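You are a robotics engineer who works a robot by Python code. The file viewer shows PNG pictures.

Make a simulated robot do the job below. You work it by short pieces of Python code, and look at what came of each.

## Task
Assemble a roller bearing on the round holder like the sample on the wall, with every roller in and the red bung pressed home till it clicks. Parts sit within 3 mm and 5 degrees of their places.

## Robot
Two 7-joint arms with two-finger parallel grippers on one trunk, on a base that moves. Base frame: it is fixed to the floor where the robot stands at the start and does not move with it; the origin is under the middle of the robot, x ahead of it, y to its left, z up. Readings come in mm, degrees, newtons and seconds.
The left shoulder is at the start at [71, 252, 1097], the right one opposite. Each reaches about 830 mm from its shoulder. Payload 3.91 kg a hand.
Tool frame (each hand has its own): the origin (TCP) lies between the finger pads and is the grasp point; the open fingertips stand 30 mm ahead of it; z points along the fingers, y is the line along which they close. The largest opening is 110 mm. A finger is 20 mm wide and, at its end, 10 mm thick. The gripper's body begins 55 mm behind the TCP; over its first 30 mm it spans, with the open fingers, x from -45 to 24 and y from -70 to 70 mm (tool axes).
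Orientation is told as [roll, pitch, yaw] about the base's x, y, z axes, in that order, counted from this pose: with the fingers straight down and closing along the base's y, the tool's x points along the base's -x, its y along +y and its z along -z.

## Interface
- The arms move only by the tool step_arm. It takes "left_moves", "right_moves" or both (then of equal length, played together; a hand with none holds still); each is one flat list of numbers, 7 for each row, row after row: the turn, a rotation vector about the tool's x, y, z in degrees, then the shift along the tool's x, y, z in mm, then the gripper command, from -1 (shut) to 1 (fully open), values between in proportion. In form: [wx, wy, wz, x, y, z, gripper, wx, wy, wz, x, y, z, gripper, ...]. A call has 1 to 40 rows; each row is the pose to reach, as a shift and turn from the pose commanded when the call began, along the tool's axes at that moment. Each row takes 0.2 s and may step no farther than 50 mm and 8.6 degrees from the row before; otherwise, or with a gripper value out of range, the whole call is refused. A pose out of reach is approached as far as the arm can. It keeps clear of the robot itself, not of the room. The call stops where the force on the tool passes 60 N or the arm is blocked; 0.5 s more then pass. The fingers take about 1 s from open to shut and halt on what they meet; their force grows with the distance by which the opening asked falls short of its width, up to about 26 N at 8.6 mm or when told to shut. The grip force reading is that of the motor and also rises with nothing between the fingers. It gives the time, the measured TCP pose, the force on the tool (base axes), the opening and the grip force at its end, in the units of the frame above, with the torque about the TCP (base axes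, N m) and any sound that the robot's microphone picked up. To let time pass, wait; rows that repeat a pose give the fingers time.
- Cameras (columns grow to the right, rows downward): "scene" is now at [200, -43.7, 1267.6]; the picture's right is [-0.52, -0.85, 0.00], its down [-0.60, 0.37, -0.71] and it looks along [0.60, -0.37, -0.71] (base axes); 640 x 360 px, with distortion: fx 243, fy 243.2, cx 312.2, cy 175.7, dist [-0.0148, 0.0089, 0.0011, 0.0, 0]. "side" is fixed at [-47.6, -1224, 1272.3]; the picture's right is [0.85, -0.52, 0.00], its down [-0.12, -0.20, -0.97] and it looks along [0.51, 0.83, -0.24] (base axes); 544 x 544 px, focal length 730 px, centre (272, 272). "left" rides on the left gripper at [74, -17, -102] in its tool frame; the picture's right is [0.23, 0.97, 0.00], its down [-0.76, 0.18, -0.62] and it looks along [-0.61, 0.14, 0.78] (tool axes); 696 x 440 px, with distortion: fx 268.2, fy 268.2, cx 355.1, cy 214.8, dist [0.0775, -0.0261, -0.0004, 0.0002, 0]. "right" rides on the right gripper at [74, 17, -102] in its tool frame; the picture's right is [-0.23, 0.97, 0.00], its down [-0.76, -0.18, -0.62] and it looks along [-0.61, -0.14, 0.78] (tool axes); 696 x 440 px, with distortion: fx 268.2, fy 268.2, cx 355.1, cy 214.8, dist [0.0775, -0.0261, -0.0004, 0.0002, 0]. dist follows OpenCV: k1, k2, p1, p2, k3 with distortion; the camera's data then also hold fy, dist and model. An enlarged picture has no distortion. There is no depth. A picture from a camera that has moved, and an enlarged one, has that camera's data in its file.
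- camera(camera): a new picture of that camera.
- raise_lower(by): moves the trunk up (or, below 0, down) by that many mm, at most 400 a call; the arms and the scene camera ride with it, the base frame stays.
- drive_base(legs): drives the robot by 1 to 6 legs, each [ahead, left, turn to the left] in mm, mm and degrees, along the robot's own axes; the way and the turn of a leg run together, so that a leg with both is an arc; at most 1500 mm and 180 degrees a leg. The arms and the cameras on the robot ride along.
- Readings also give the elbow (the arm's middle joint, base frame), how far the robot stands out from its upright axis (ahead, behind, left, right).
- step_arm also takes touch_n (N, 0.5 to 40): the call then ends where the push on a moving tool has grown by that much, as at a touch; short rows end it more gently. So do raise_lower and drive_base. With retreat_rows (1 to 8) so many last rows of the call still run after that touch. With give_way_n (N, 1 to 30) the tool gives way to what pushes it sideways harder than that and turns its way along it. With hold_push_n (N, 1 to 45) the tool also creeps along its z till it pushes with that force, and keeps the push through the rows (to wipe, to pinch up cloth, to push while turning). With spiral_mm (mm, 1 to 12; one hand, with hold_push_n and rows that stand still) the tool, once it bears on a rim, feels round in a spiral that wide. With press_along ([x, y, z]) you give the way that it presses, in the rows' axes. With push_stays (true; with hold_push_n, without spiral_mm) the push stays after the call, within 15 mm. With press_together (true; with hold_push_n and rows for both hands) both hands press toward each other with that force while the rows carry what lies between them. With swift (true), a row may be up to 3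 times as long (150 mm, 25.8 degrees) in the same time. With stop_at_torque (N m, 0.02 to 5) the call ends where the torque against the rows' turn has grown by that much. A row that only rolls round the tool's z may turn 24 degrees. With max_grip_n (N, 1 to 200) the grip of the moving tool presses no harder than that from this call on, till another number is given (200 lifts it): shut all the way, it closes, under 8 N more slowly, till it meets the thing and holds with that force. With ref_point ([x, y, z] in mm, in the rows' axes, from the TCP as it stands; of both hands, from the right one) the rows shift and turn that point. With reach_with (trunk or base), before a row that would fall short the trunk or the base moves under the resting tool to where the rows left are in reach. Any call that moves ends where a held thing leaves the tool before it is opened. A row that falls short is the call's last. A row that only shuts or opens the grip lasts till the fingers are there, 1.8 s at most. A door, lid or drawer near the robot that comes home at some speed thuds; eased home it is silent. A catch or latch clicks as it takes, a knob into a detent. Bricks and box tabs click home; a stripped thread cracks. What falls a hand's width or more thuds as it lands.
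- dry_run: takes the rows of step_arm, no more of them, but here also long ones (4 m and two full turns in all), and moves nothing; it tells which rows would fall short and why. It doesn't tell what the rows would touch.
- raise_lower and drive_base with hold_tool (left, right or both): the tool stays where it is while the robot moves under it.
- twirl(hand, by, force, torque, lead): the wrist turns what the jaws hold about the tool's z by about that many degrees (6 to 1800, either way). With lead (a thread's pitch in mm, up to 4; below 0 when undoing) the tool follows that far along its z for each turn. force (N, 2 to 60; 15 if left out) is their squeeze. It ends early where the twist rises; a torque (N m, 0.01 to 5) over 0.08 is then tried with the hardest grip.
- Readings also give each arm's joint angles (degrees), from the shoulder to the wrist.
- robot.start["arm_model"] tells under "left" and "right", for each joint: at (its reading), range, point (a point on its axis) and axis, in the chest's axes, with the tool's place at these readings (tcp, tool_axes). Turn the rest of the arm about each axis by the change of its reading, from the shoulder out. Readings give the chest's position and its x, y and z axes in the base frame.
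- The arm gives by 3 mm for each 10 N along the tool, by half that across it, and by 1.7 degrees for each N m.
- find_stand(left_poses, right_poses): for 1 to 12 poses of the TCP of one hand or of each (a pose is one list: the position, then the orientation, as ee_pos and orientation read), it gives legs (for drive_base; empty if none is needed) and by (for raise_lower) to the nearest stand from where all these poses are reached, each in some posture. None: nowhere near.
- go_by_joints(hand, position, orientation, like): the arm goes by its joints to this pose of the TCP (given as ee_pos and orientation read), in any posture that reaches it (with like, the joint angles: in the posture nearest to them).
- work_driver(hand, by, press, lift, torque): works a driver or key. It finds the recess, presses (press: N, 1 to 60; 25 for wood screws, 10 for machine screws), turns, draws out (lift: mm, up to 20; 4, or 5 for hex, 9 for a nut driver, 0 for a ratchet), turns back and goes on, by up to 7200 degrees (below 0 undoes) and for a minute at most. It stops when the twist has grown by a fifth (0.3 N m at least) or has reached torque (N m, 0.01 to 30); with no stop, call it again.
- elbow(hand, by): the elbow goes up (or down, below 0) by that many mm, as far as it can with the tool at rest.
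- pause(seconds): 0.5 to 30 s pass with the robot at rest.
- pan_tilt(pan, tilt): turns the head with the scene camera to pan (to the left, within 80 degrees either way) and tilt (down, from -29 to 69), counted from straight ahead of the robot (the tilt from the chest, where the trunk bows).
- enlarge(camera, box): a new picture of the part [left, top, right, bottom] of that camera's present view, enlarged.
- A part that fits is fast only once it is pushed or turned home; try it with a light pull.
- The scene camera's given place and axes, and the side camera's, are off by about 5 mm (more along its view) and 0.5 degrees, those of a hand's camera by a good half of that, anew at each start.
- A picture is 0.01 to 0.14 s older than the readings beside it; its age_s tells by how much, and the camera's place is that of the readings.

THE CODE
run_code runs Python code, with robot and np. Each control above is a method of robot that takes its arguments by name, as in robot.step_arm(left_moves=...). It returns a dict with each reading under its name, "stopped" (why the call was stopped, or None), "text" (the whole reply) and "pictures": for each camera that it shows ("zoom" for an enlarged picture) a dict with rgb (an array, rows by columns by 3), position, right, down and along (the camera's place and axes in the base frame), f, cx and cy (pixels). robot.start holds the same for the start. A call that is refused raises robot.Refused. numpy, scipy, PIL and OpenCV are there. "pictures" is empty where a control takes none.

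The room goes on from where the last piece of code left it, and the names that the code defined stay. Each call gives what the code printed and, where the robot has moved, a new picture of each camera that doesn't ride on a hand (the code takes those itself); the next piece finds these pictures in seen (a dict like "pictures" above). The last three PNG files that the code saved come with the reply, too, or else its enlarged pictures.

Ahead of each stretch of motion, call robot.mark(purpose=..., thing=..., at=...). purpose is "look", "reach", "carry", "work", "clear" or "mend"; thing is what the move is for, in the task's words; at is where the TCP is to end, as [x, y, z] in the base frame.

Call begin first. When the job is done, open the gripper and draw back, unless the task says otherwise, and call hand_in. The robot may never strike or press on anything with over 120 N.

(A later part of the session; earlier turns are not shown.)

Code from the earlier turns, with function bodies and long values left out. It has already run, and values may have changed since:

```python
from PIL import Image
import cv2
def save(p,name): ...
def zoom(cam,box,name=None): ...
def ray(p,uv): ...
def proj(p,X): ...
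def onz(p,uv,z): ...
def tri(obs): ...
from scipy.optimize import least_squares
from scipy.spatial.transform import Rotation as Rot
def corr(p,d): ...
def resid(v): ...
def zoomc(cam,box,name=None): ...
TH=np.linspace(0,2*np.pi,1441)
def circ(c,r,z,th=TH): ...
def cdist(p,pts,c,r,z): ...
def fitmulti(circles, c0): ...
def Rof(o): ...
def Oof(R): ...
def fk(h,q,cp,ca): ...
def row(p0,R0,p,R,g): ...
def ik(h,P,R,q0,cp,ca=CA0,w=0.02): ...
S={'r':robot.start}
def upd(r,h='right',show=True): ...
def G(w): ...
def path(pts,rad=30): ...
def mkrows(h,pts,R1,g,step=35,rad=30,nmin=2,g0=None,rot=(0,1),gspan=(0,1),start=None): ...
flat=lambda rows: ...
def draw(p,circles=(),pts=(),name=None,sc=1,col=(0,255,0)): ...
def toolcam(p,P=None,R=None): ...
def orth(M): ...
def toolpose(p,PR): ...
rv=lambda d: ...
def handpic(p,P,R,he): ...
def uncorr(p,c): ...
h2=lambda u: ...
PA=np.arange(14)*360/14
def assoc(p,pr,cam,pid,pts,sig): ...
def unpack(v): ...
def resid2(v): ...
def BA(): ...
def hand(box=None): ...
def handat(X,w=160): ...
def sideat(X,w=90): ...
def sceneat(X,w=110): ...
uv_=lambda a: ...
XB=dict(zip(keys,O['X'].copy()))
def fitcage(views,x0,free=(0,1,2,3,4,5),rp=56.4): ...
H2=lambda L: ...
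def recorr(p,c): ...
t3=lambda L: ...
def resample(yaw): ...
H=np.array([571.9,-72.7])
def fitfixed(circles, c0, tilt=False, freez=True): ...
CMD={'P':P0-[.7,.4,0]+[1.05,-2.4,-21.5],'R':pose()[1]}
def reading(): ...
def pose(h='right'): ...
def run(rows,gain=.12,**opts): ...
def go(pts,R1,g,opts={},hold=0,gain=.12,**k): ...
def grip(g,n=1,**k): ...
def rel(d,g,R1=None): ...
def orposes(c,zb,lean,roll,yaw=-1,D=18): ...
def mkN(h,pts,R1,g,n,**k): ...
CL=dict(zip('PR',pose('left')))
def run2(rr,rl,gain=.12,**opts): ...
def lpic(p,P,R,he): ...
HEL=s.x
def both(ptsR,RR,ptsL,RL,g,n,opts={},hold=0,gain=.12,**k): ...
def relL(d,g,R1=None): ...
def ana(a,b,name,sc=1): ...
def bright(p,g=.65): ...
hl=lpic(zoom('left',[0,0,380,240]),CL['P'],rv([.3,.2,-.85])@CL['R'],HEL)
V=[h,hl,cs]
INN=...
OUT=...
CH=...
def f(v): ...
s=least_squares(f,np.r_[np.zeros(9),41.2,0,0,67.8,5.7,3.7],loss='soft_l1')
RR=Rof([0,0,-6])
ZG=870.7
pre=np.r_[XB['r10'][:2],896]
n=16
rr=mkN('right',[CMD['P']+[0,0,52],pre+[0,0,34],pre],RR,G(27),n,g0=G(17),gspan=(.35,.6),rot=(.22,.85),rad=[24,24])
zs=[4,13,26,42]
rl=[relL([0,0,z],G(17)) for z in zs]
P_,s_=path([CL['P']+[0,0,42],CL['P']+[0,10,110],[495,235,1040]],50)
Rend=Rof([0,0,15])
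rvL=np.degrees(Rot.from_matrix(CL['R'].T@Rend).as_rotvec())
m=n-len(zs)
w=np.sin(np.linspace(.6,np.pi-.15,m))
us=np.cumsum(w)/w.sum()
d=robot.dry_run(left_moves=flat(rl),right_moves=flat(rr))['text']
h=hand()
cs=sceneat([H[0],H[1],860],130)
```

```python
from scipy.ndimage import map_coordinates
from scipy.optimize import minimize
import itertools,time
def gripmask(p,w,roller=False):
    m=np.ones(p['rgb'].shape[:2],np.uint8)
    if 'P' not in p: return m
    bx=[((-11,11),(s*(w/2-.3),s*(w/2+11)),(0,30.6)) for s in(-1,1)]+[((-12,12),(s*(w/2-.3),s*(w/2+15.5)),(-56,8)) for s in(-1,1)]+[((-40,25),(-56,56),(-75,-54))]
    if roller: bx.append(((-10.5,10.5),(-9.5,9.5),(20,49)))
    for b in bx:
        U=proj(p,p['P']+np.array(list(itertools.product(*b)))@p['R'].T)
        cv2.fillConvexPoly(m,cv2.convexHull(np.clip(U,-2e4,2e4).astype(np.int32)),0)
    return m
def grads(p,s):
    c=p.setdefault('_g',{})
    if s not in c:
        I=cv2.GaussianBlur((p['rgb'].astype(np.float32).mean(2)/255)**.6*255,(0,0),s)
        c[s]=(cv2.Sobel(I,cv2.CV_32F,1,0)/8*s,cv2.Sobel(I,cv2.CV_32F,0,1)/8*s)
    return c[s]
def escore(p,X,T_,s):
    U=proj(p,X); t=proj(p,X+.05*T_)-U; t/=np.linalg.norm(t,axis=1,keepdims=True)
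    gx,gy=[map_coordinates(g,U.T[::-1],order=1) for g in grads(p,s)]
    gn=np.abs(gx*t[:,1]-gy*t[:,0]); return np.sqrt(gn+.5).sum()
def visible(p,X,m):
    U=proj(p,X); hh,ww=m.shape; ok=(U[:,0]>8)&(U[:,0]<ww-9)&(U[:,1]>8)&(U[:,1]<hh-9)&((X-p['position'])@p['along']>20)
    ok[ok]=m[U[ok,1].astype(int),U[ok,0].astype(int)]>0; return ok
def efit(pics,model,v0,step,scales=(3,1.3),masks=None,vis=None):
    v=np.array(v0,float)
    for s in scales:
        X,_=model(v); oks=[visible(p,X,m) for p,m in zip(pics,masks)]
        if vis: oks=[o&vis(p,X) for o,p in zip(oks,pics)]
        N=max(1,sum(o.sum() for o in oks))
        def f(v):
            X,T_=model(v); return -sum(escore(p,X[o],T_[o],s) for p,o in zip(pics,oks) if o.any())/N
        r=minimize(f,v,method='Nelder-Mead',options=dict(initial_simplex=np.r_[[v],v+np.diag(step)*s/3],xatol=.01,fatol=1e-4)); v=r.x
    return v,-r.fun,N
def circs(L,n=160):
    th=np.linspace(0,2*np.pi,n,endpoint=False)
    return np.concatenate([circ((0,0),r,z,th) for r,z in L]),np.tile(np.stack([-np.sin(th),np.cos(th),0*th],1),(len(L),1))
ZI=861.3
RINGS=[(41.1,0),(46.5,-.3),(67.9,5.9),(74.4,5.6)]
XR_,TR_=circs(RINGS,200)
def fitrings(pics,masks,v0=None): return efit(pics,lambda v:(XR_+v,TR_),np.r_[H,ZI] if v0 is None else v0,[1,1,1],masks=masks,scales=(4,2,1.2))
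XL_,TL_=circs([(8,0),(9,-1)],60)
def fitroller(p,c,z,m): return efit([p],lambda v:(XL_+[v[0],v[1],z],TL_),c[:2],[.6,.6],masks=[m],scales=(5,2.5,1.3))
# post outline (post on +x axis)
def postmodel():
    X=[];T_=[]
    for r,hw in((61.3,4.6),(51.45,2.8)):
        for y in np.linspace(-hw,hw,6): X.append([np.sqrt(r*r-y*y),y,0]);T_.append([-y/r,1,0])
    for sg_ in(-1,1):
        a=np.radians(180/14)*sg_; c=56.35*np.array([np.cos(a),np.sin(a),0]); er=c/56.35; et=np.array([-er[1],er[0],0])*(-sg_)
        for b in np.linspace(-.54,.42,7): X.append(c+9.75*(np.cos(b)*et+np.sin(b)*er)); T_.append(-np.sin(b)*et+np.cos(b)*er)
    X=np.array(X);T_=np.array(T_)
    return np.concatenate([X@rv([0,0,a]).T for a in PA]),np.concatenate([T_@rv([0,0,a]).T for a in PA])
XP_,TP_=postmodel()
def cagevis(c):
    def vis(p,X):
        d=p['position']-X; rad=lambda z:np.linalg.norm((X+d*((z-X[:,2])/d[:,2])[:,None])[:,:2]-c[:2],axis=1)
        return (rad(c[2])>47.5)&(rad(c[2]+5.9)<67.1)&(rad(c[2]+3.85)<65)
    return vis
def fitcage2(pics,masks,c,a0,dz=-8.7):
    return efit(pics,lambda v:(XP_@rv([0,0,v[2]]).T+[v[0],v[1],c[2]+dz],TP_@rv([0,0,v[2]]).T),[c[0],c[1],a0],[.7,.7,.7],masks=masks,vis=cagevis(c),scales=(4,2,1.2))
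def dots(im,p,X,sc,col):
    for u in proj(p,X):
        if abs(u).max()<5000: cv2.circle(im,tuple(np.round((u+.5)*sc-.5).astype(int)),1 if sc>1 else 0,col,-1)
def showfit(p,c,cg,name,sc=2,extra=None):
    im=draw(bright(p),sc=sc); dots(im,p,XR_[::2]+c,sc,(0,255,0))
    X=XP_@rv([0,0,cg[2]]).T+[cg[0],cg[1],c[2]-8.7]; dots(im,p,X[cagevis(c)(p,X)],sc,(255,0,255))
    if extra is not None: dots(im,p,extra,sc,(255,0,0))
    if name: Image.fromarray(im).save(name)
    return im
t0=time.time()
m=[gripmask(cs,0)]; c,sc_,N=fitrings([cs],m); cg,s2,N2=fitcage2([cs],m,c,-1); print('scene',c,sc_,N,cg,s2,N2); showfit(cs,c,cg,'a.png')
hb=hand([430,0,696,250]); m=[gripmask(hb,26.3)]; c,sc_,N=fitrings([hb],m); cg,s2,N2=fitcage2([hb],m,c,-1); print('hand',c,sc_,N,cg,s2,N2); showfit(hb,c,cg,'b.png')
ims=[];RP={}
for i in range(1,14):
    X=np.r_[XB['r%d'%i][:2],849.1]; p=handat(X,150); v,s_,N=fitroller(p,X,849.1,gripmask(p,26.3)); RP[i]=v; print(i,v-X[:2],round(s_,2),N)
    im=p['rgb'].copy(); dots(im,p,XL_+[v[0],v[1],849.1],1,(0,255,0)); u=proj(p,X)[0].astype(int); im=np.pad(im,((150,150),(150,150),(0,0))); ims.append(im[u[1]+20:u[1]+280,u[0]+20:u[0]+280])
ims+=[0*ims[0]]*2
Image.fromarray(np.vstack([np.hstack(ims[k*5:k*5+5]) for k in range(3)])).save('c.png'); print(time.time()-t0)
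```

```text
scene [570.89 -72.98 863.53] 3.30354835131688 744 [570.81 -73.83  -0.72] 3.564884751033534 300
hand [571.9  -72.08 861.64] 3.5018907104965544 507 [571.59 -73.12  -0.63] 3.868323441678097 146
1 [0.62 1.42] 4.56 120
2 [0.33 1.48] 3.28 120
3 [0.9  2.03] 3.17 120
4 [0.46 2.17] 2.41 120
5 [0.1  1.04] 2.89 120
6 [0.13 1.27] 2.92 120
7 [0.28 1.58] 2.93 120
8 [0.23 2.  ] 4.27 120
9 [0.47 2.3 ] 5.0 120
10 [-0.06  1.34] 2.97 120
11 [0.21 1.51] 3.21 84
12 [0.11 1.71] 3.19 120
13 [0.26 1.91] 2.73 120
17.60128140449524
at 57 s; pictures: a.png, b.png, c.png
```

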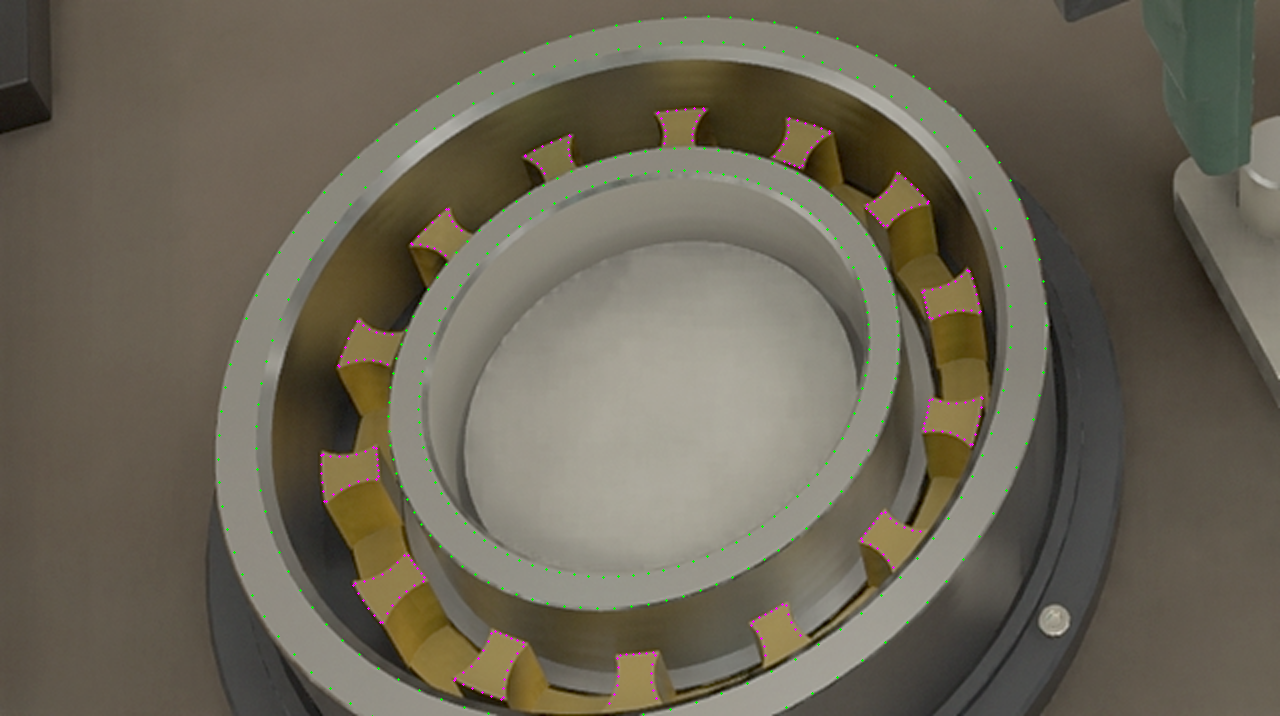

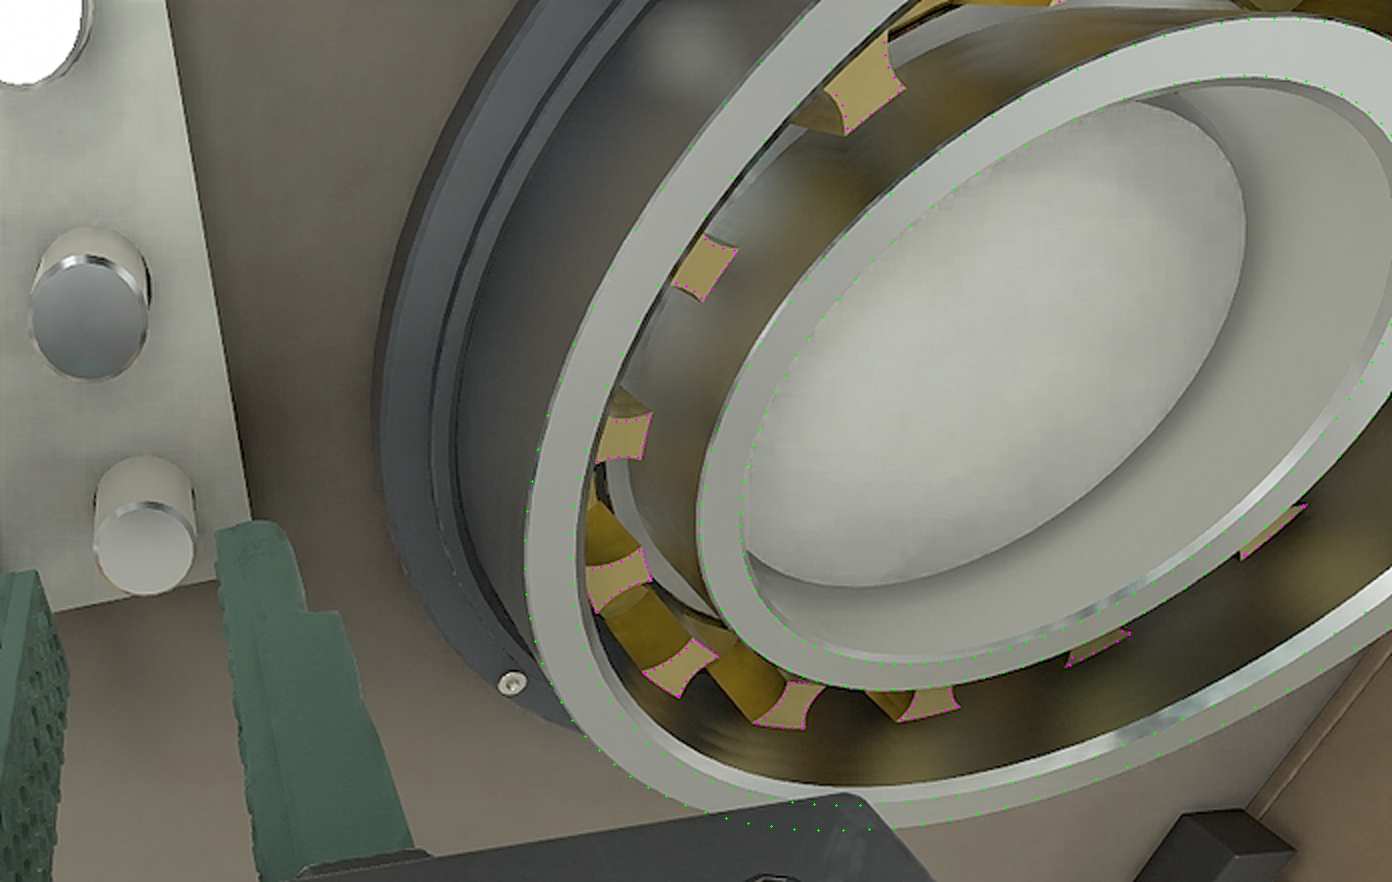

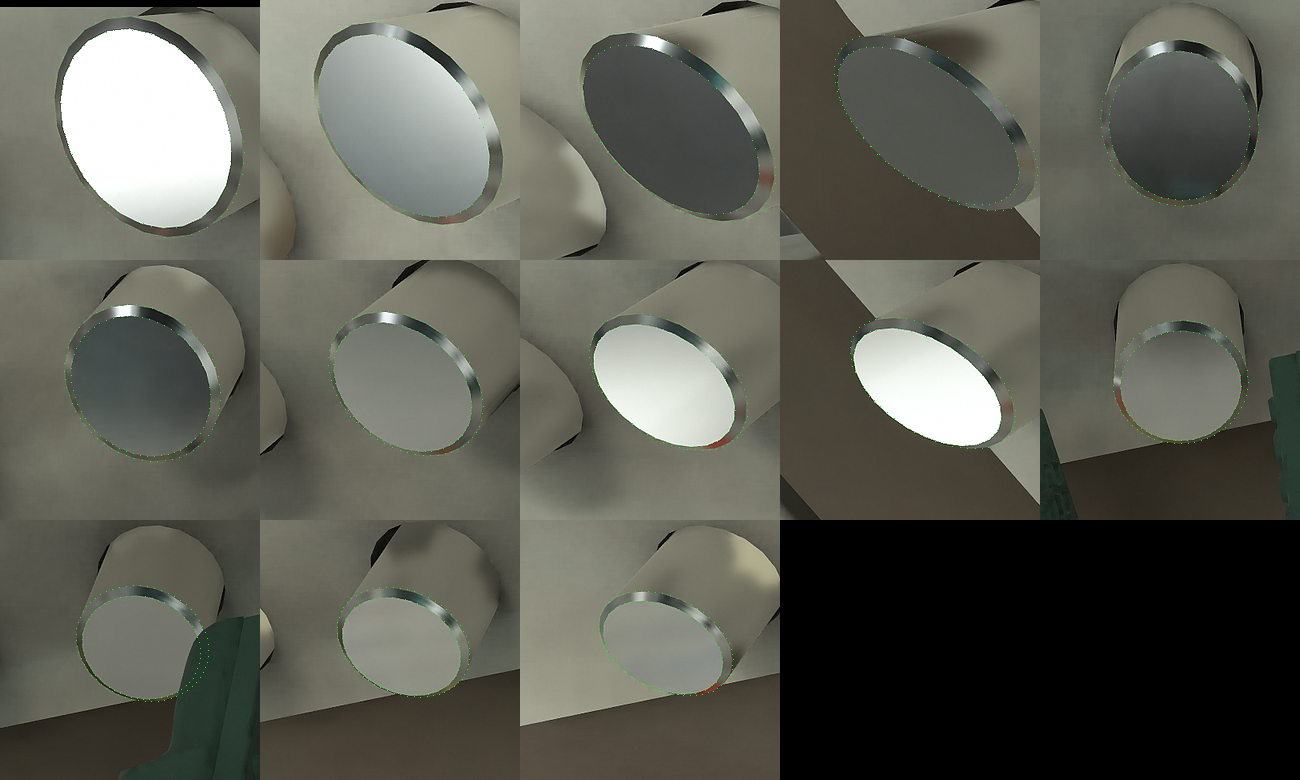

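```python
CMD['P']=CMD['P']-[0.1,1.0,0.2]; H=np.array([571.8,-73.1])
ROL={i:XB['r%d'%i][:2].copy() for i in range(14)}; ROL[10]=RP[10]-[.1,1.0]
def inhand():
    p=hand([300,135,416,208]); P,R=pose(); t=toolcam(p,P,R); t['P']=np.zeros(3); t['R']=np.eye(3)
    X,T_=circs([(8,0),(9,1)],90)
    m=gripmask(t,S['r']['right_gripper_width']+1.2); m[:, :330]=1
    best=max((efit([t],lambda v:(X+[v[0],0,v[1]],T_),[x0,21.6],[.6,.6],masks=[m],scales=(5,2.5,1.3)) for x0 in(-1,1)),key=lambda r:r[1])
    v=best[0]; im=draw(bright(t)); dots(im,t,X+[v[0],0,v[1]],1,(0,255,0)); dots(im,t,circ((v[0],0),9,v[1]+25,np.linspace(-1.3,1.6,30)),1,(255,0,0))
    return v,best[1],im,t
go([np.r_[ROL[10],ZG]],RR,G(27),nmin=4,step=15,gain=0)
grip(-1,1)
v0,s0,im0,t0_=inhand(); print(v0,s0)
robot.mark(purpose='carry',thing='roller',at=[571,-129.4,897.8])
go([CMD['P']+[0,0,6]],None,-1,nmin=2,hold=3,gain=0)
v1,s1,im1,t1_=inhand(); print(v1,s1)
Image.fromarray(np.hstack([im0,im1])).save('a.png'); ana(t0_,t1_,'b.png')
draw(sideat([555,-204,850],90),name='c.png',sc=2);
```

```text
t 58.6 pos [553.7, -200.2, 870.5] ori [-0.2, 0.3, -6.0] F [-0.4, -0.6, 0.4] T [-0.03, -0.04, -0.03] w 26.3 gf 0.0 q [ 117.   49.  -93.  122.  -94.   87. -101.] STOP: None
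   tcp-cmd [-1.07  3.1  -0.2 ] cam-cmd [ 0.58  1.51 -0.57] rot [-0.12  0.25 -0.04] None
t 59.1 pos [556.1, -202.2, 870.5] ori [-0.2, 0.3, -6.1] F [0.6, -0.5, -0.4] T [-0.05, -0.04, 0.03] w 16.7 gf 26.4 q [ 117.   49.  -93.  121.  -94.   87. -102.] STOP: None
   tcp-cmd [ 1.33  1.1  -0.2 ] cam-cmd [0.72 0.62 0.28] rot [-0.18  0.23 -0.03] [-0.2, -0.59, 0.2]
[ 0.26 21.77] 3.3412193001151773
t 60.2 pos [554.8, -202.7, 876.7] ori [-0.1, 0.3, -6.0] F [-0.5, 0.1, -0.2] T [-0.06, -0.01, 0.01] w 16.7 gf 26.2 q [ 118.   49.  -92.  122.  -94.   87. -102.] STOP: None
   tcp-cmd [0.03 0.6  0.  ] cam-cmd [1.3 1.4 0. ] rot [-0.08  0.26  0.06] [-0.11, 0.04, -0.69]
[ 0.42 21.51] 3.3156915334355195
at 60 s; pictures: scene, side, a.png, b.png, c.png
```

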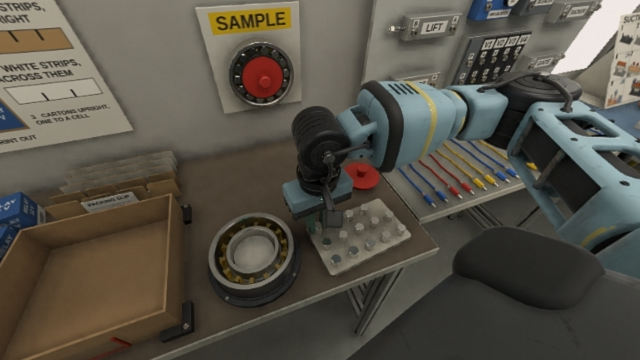

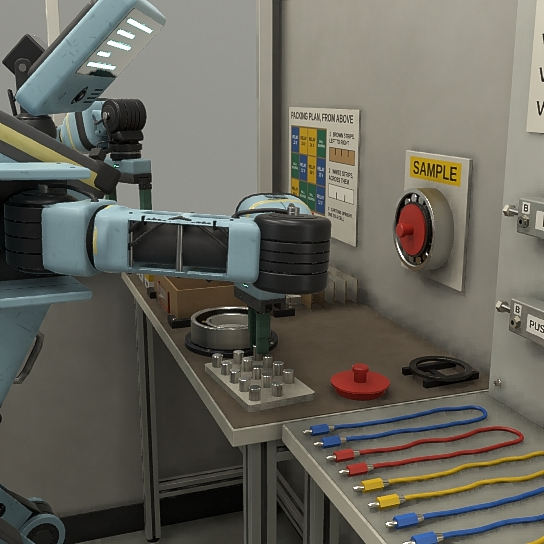

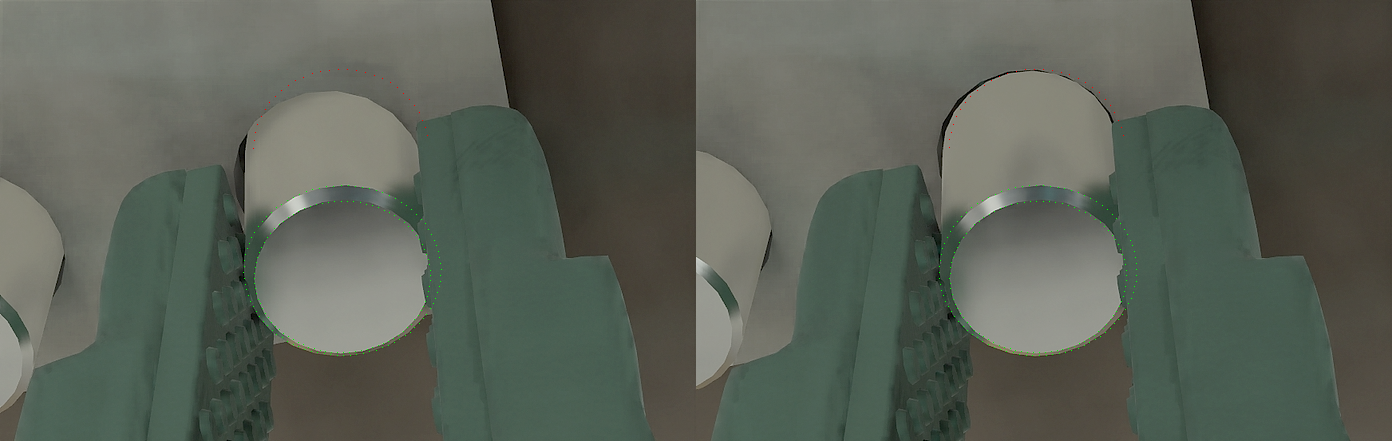

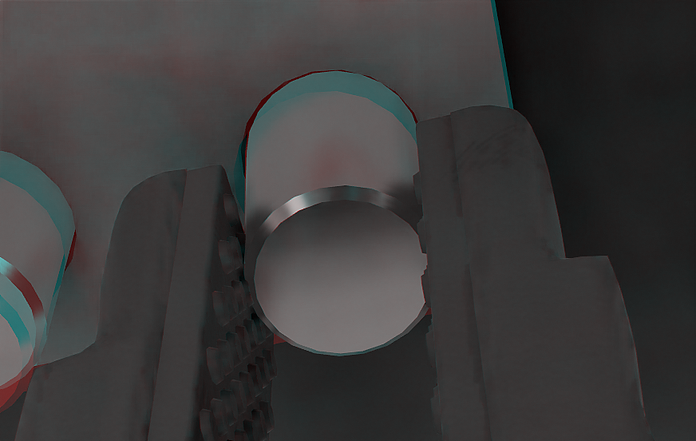

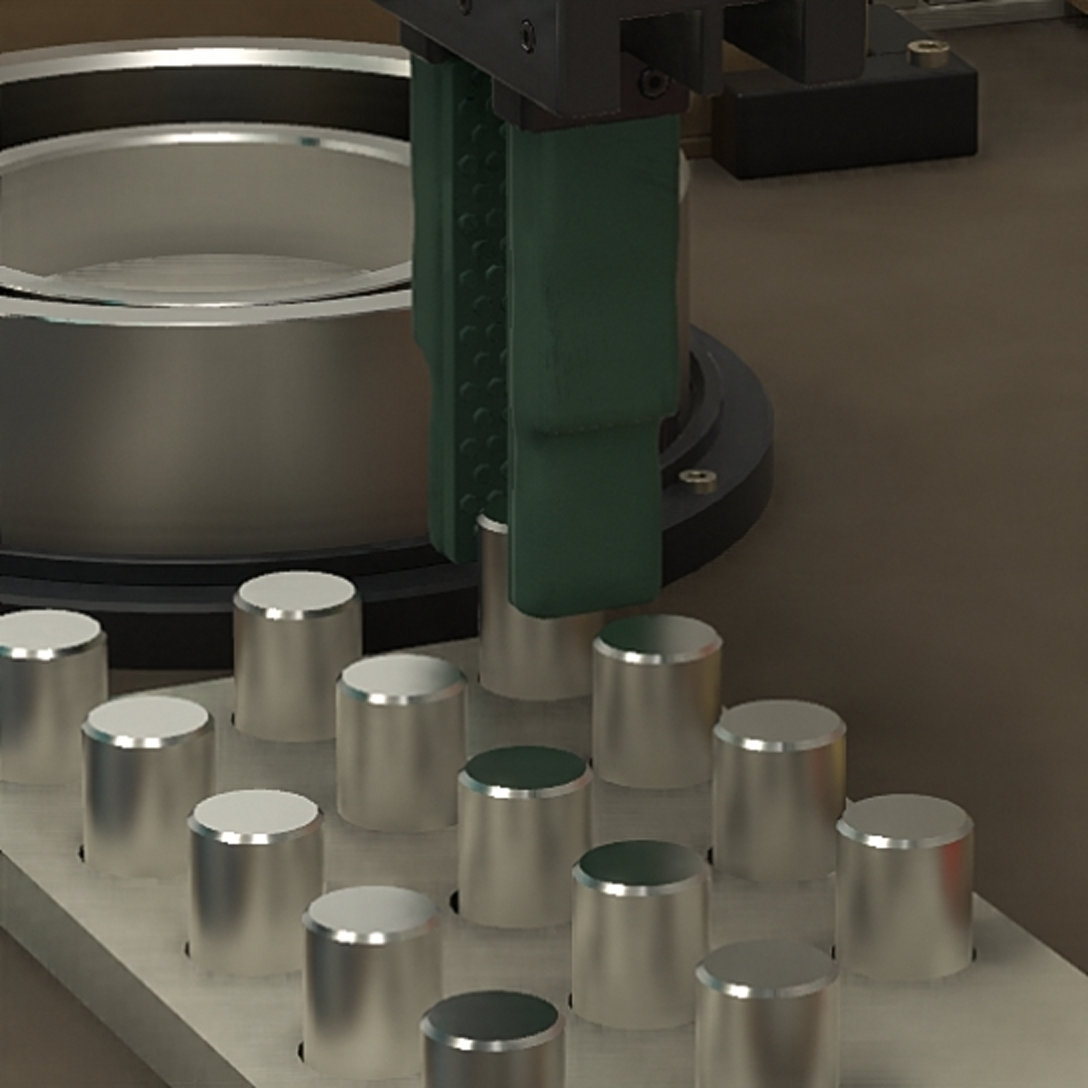

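```python
CMD['R']=rv([-.05,.15,0])@CMD['R']
BC=np.r_[H,861.4]; CGE=np.array([H[0]-.2,H[1]-.9,-.68])
def pocket(k,c,cg):
    a=cg[2]+180/14+k*360/14; e=uv_(a); p=cg[:2]+56.35*e
    rr_=np.linalg.norm(p-c[:2]); return p+e*(56.4-rr_)*.8
def measure(k,name='a.png',sc=2,roller=True):
    P,R=pose(); w=S['r']['right_gripper_width']
    U=proj(hand(),circ(BC,76,867,TH[::20])); x0,x1=np.clip([U[:,0].min(),U[:,0].max()],60,640); y0,y1=np.clip([U[:,1].min(),U[:,1].max()],0,275)
    p=hand([x0,y0,x1,y1]); m=[gripmask(p,w,roller)]
    c,s1,N1=fitrings([p],m,BC); cg,s2,N2=fitcage2([p],m,c,CGE[2])
    print('rings',c,round(s1,2),N1,'cage rel',cg-[c[0],c[1],0],round(s2,2),N2)
    im=showfit(p,c,cg,name,sc,extra=circ(pocket(k,c,cg),9,c[2]-8.7,TH[::40]))
    return c,cg,s1,s2,im
tp=np.r_[pocket(10,BC,CGE),917.5]-RR@[v1[0],0,0]
P,R=pose()
go([[P[0],P[1],926],[tp[0],tp[1],926],tp],RR,-1,step=30,rad=[24,8],gain=0)
c,cg,s1,s2,im=measure(10)
v1,s1,im1,t1_=inhand(); print(v1,s1); Image.fromarray(im1).resize((1392,882)).save('b.png')
print('need',pocket(10,c,cg)-(CMD['P']+CMD['R']@[v1[0],0,47.5])[:2])
draw(sideat([571,-129,870],90),name='c.png',sc=2);
```

```text
t 62.1 pos [573.2, -128.7, 916.9] ori [0.1, 0.1, -6.0] F [-0.2, -0.1, -0.8] T [0.01, -0.02, -0.02] w 16.7 gf 25.4 q [121.  36. -90. 114. -89.  90. -96.] STOP: None
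   tcp-cmd [ 1.85  1.01 -0.6 ] cam-cmd [ 1.66  0.5  -0.46] rot [0.11 0.01 0.03] None
rings [570.17 -73.6  862.39] 3.57 582 cage rel [-0.12 -0.94 -0.8 ] 3.82 227
[ 0.43 21.49] 3.0265402347480994
need [-1.64 -0.51]
at 62 s; pictures: scene, side, a.png, b.png, c.png
```

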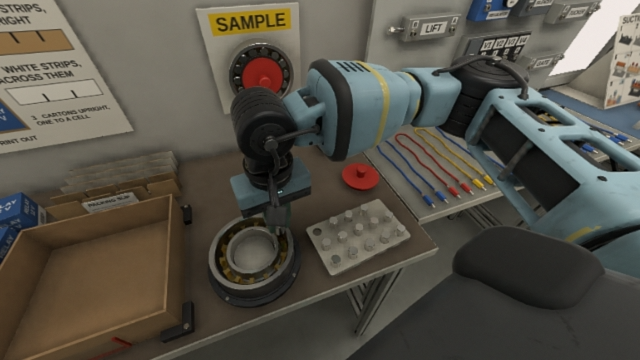

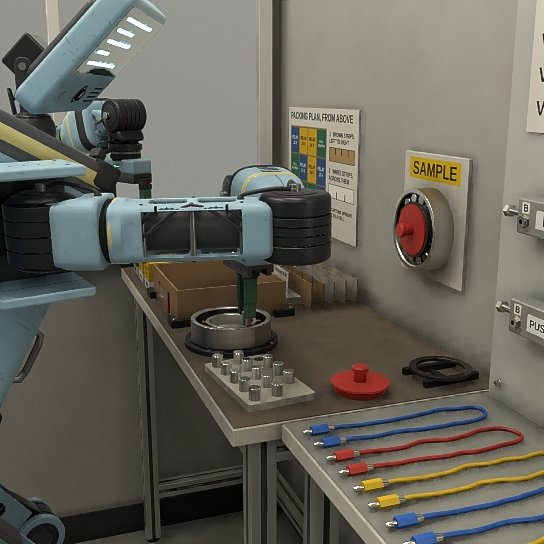

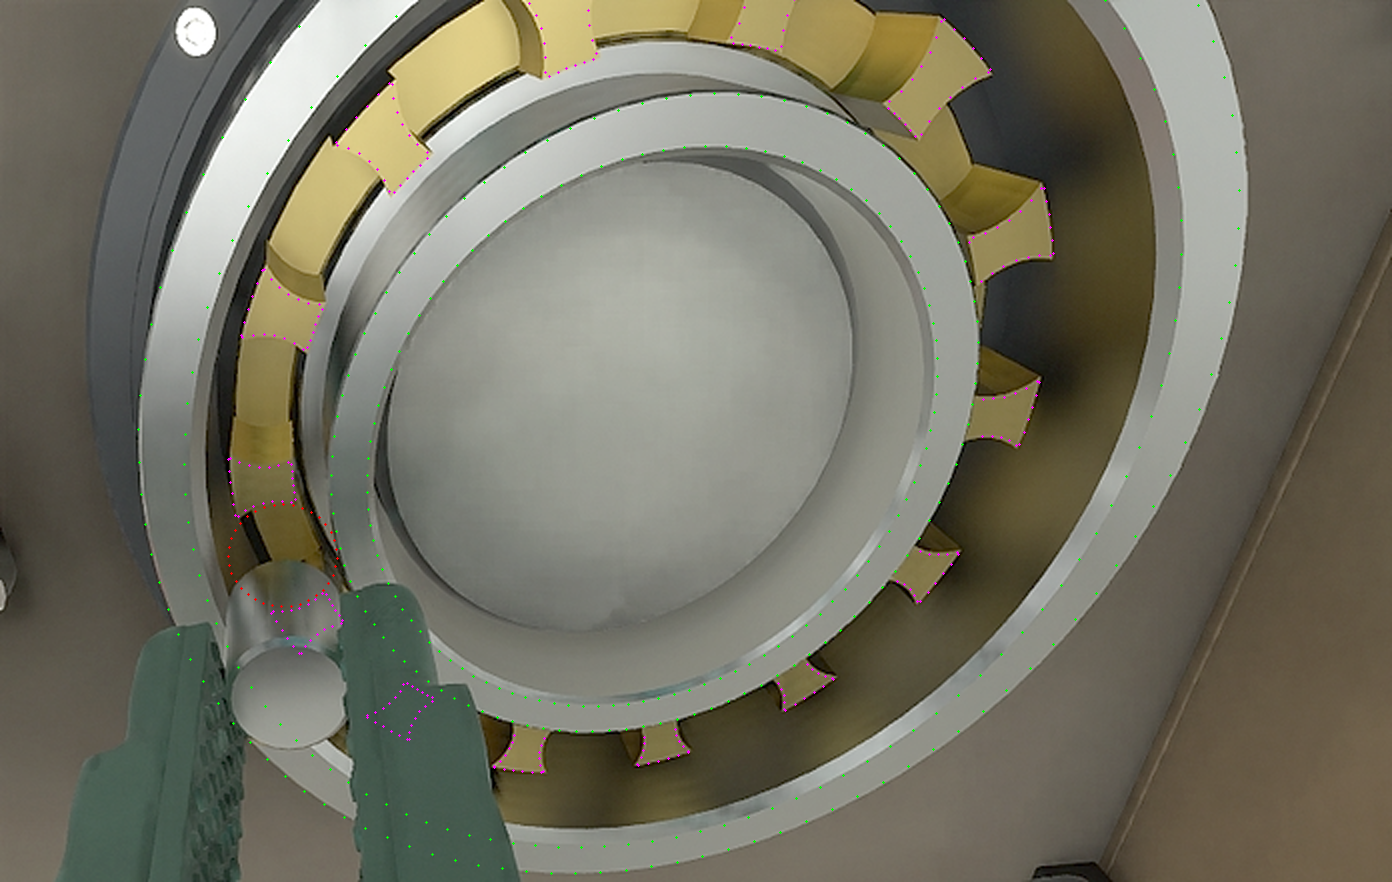

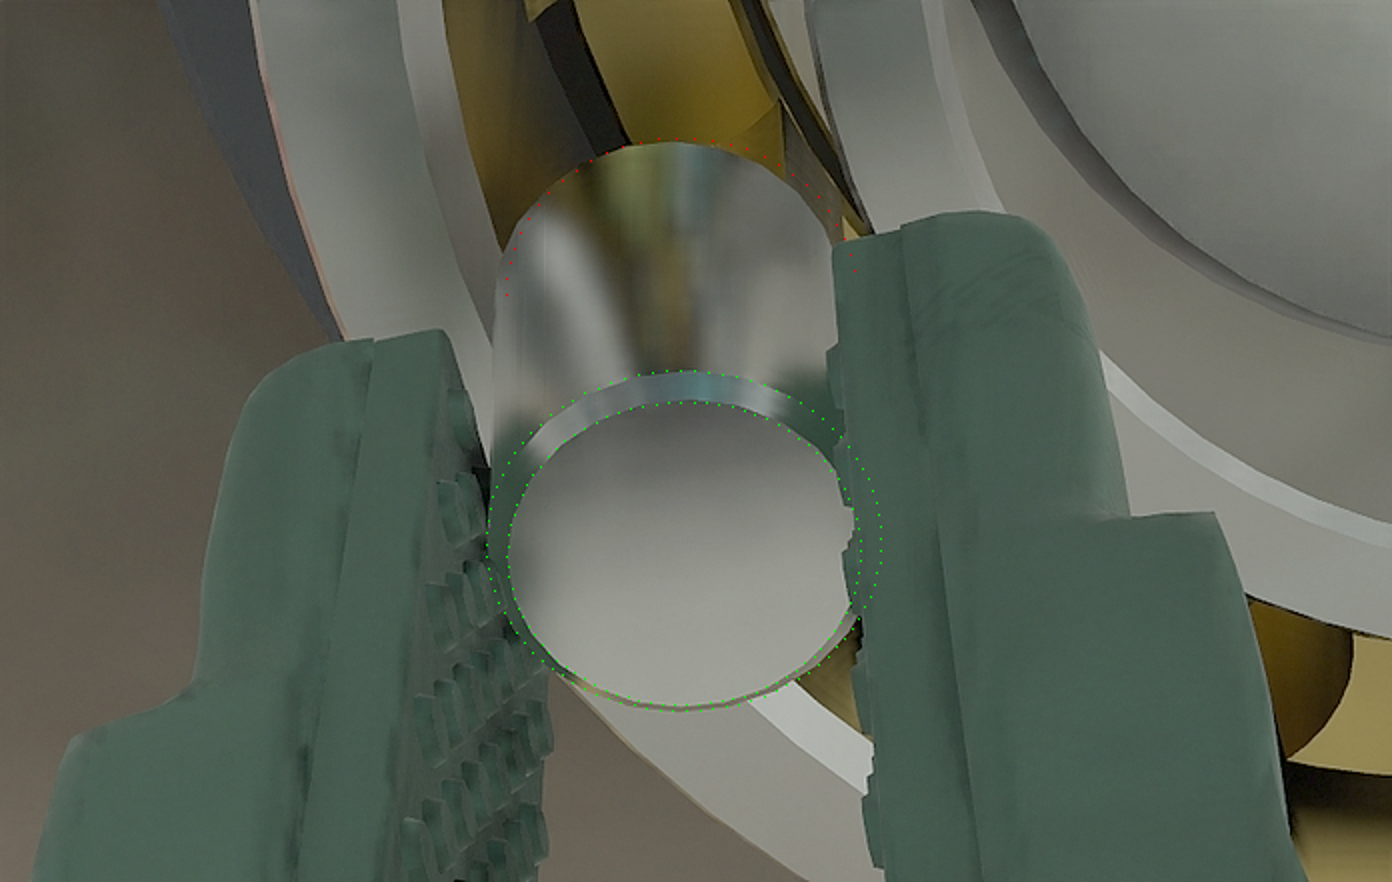

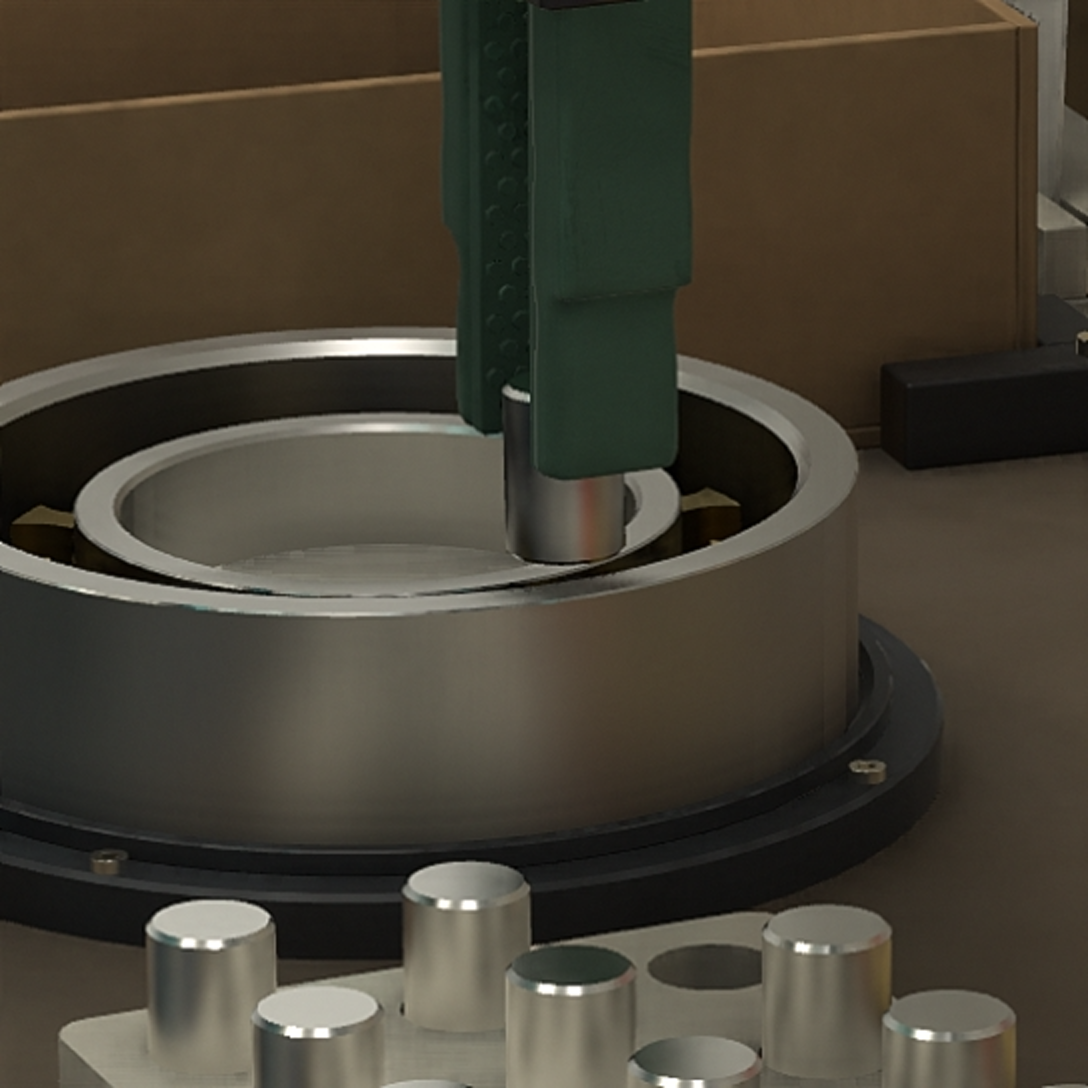

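```python
def rollerbottom():
    v,s,im,t=inhand()
    th=np.linspace(-1.25,1.2,60); X=circ((0,0),9,v[1]+25,th); T_=np.stack([-np.sin(th),np.cos(th),0*th],1)
    b,sb,N=efit([t],lambda u:(X+[u[0],u[1],0],T_),[v[0]-.1,-.1],[.4,.4],masks=[np.ones(t['rgb'].shape[:2],np.uint8)],scales=(4,2,1.2))
    dots(im,t,X+[b[0],b[1],0],1,(0,255,255)); print('roller top',v,round(s,2),'bottom',b,round(sb,2))
    if abs(b[0]-v[0])>1.2 or abs(b[1])>1.2: print('   BOTTOM FIT DOUBTFUL'); ok=False
    else: ok=True
    return v,b,im,ok
v,b,im1,ok=rollerbottom()
P,R=pose(); need=pocket(10,c,cg)-(P+R@[b[0],b[1],47.5])[:2]; print(need)
zt=c[2]+5.9+30.7
go([P+np.r_[need,-2.5],np.r_[P[:2]+need,zt]],None,-1,step=6,rad=2,gain=0,opts=dict(touch_n=3))
c2,cg2,s1,s2,im=measure(10)
v,b,im1,ok=rollerbottom(); P,R=pose(); print('resid',pocket(10,c2,cg2)-(P+R@[b[0],b[1],47.5])[:2],'tip gap',P[2]-30-c2[2]-5.9,'in pocket',c2[2]-8.7-(P[2]-v[1]-26))
Image.fromarray(im1).save('b.png')
draw(sideat([571,-129,870],90),name='c.png',sc=1);
```

```text
roller top [ 0.44 21.49] 2.99 bottom [ 0.31 -0.61] 2.97
[-1.7   0.11]
t 63.3 pos [569.0, -128.8, 899.0] ori [0.2, 0.1, -6.0] F [0.2, 1.7, 0.7] T [0.09, -0.06, -0.04] w 16.8 gf 26.2 q [119.  36. -91. 115. -91.  89. -95.] STOP: None
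   tcp-cmd [-0.66  0.8   0.01] cam-cmd [0.57 1.59 1.51] rot [ 0.24 -0.01  0.01] None
rings [571.71 -74.16 860.48] 3.48 546 cage rel [-0.15 -1.02 -0.9 ] 3.74 216
roller top [ 0.47 21.44] 3.49 bottom [ 0.33 -0.52] 3.42
resid [ 1.42 -0.67] tip gap 2.6113977873464815 in pocket 0.23343249759170703
at 63 s; pictures: scene, side, a.png, b.png, c.png
```

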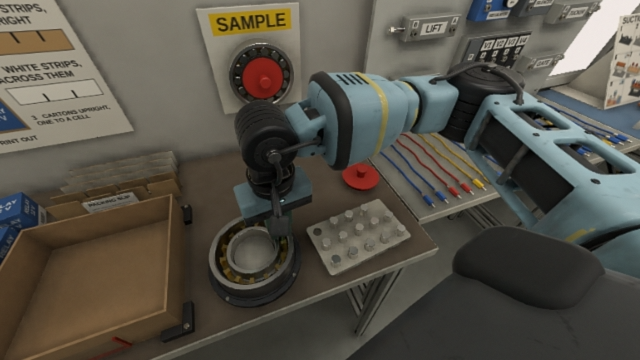

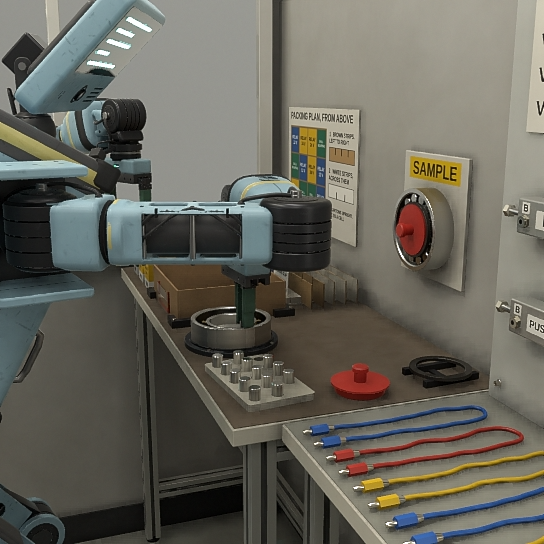

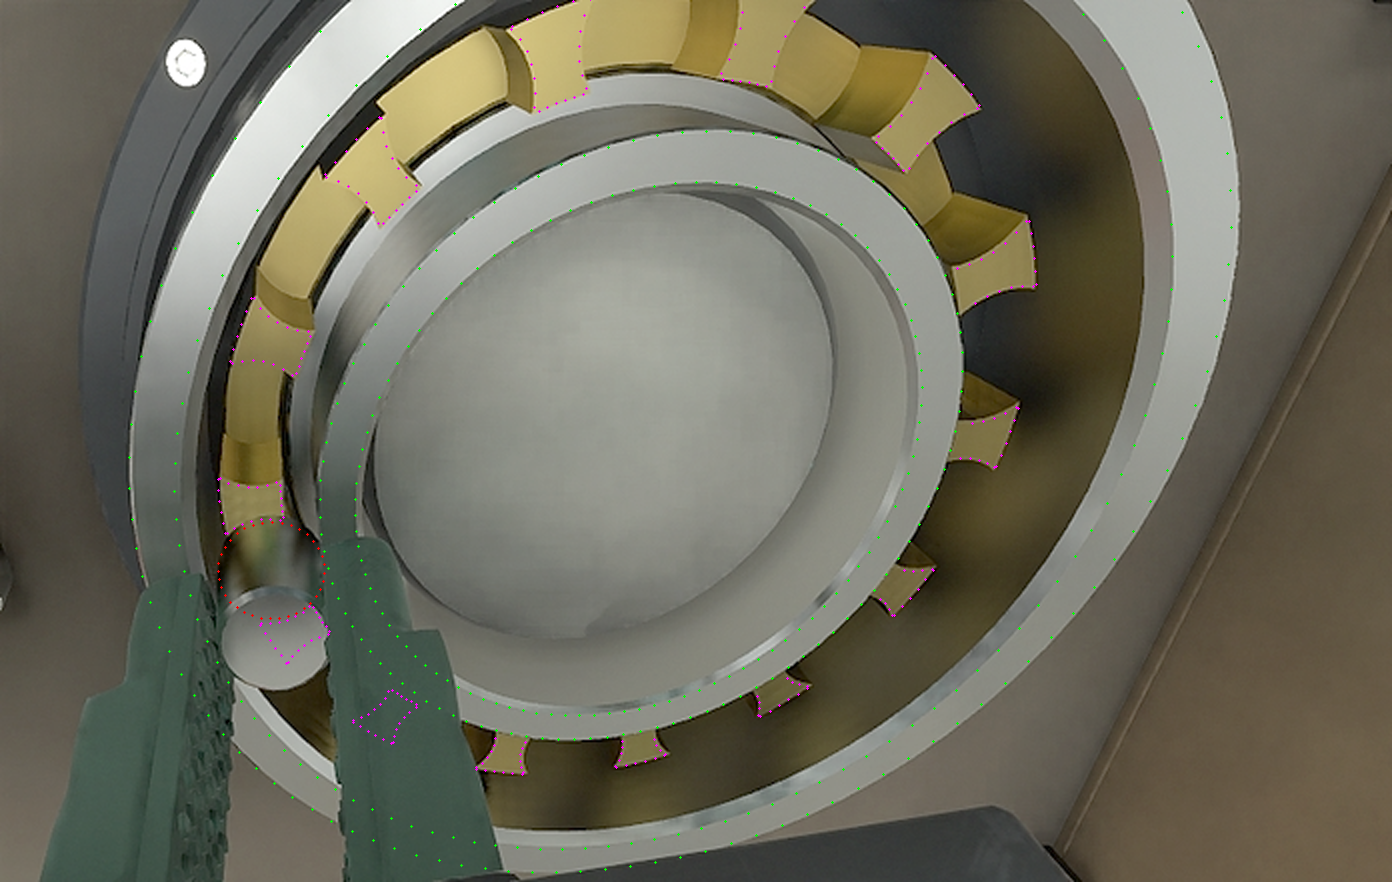

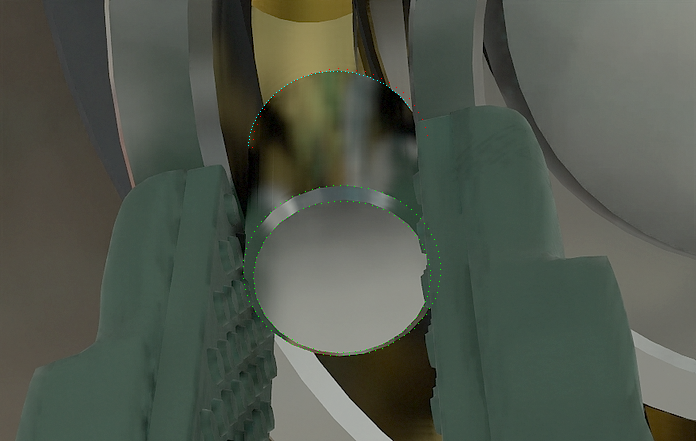

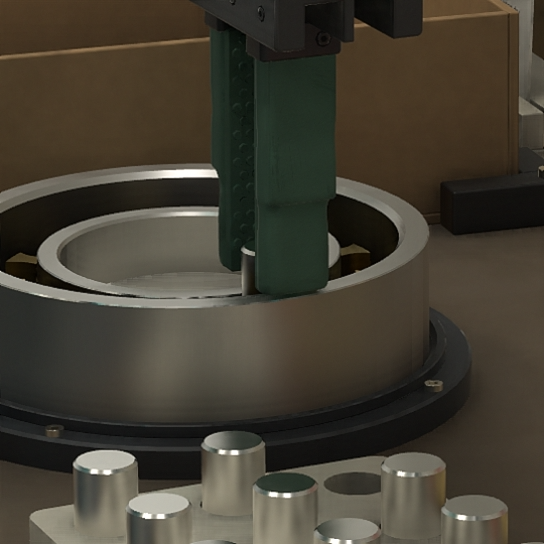

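```python
def status(k,name='a.png',sc=1):
    c,cg,s1,s2,im=measure(k,name,sc); v,b,im1,ok=rollerbottom(); P,R=pose()
    need=pocket(k,c,cg)-(P+R@[b[0],b[1],47.5])[:2]; gap=P[2]-30-c[2]-5.9; inp=c[2]-8.7-(P[2]-v[1]-26)
    e=uv_(cg[2]+180/14+k*360/14)
    print('need',need,'(rad %.2f tan %.2f)'%(need@e,need@[-e[1],e[0]]),'tip gap %.2f in pocket %.2f'%(gap,inp),'exec err',BC-c)
    return dict(c=c,cg=cg,need=need,gap=gap,inp=inp,ok=ok and s1>2.8 and s2>2.6,v=v,b=b,im=im,im1=im1,e=e)
run([rel([.9,-.3,0],-1),rel([1.4,-.4,0],-1),rel([1.4,-.4,-.8],-1),rel([1.4,-.4,-1.6],-1)],gain=0,touch_n=4)
z=status(10)
```

```text
t 64.3 pos [569.5, -129.0, 898.6] ori [0.2, 0.1, -6.0] F [0.4, 0.6, 2.3] T [-0.05, -0.03, -0.04] w 16.8 gf 25.9 q [119.  36. -91. 115. -91.  89. -95.] STOP: None
   tcp-cmd [-1.56  1.    1.21] cam-cmd [0.73 1.03 3.  ] rot [ 0.23  0.01 -0.02] None
rings [572.56 -74.27 859.46] 3.5 547 cage rel [-0.11 -1.06 -0.86] 3.74 216
roller top [ 0.56 21.28] 3.45 bottom [ 0.32 -0.34] 3.56
need [ 0.91 -0.56] (rad 0.54 tan 0.91) tip gap 2.03 in pocket 0.65 exec err [-0.76  1.17  1.94]
at 64 s; pictures: scene, side, a.png
```

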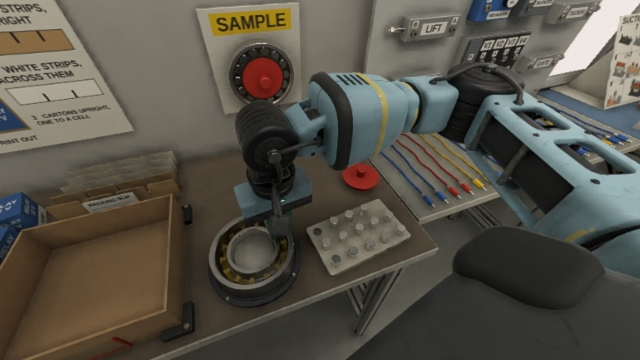

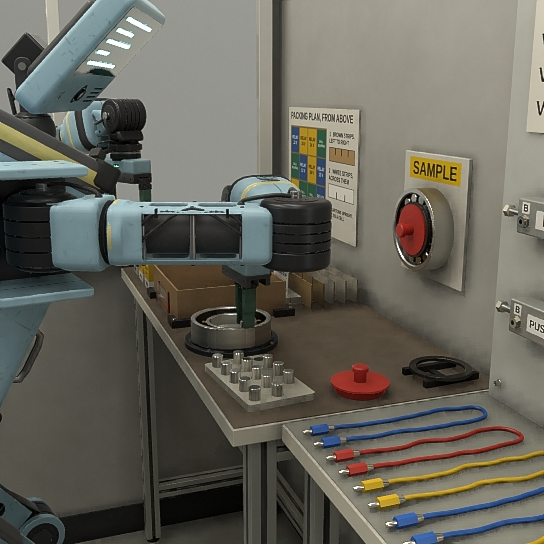

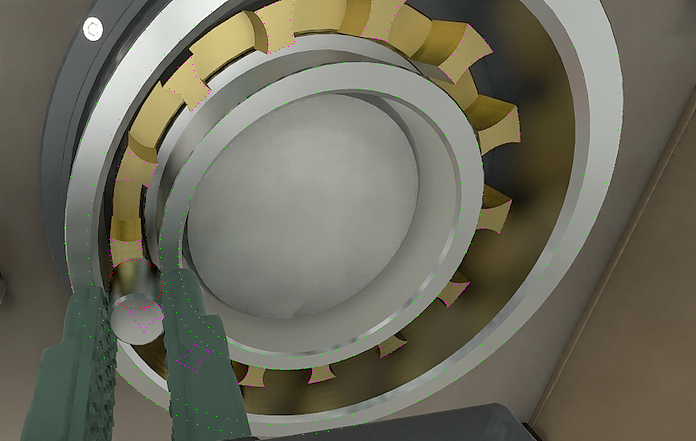

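```python
run([rel([.8,-.3,.9],-1),rel([1.1,-.4,.9],-1),rel([1.1,-.4,0],-1),rel([1.1,-.4,-.4],-1)],gain=0,touch_n=5)
z=status(10)
```

```text
t 65.3 pos [571.0, -129.5, 899.4] ori [0.1, 0.2, -6.0] F [-0.7, 2.2, 2.5] T [0.03, 0.0, 0.0] w 16.8 gf 26.5 q [119.  36. -91. 115. -91.  89. -96.] STOP: None
   tcp-cmd [-1.16  0.9   2.41] cam-cmd [ 0.72 -0.56  2.57] rot [0.13 0.15 0.05] None
rings [572.99 -74.55 859.25] 3.52 550 cage rel [-0.09 -1.03 -0.8 ] 3.73 214
roller top [ 0.56 21.29] 3.49 bottom [ 0.37 -0.33] 3.26
need [ 0.37 -0.45] (rad 0.45 tan 0.37) tip gap 1.84 in pocket 0.85 exec err [-1.19  1.45  2.15]
at 65 s; pictures: scene, side, a.png
```

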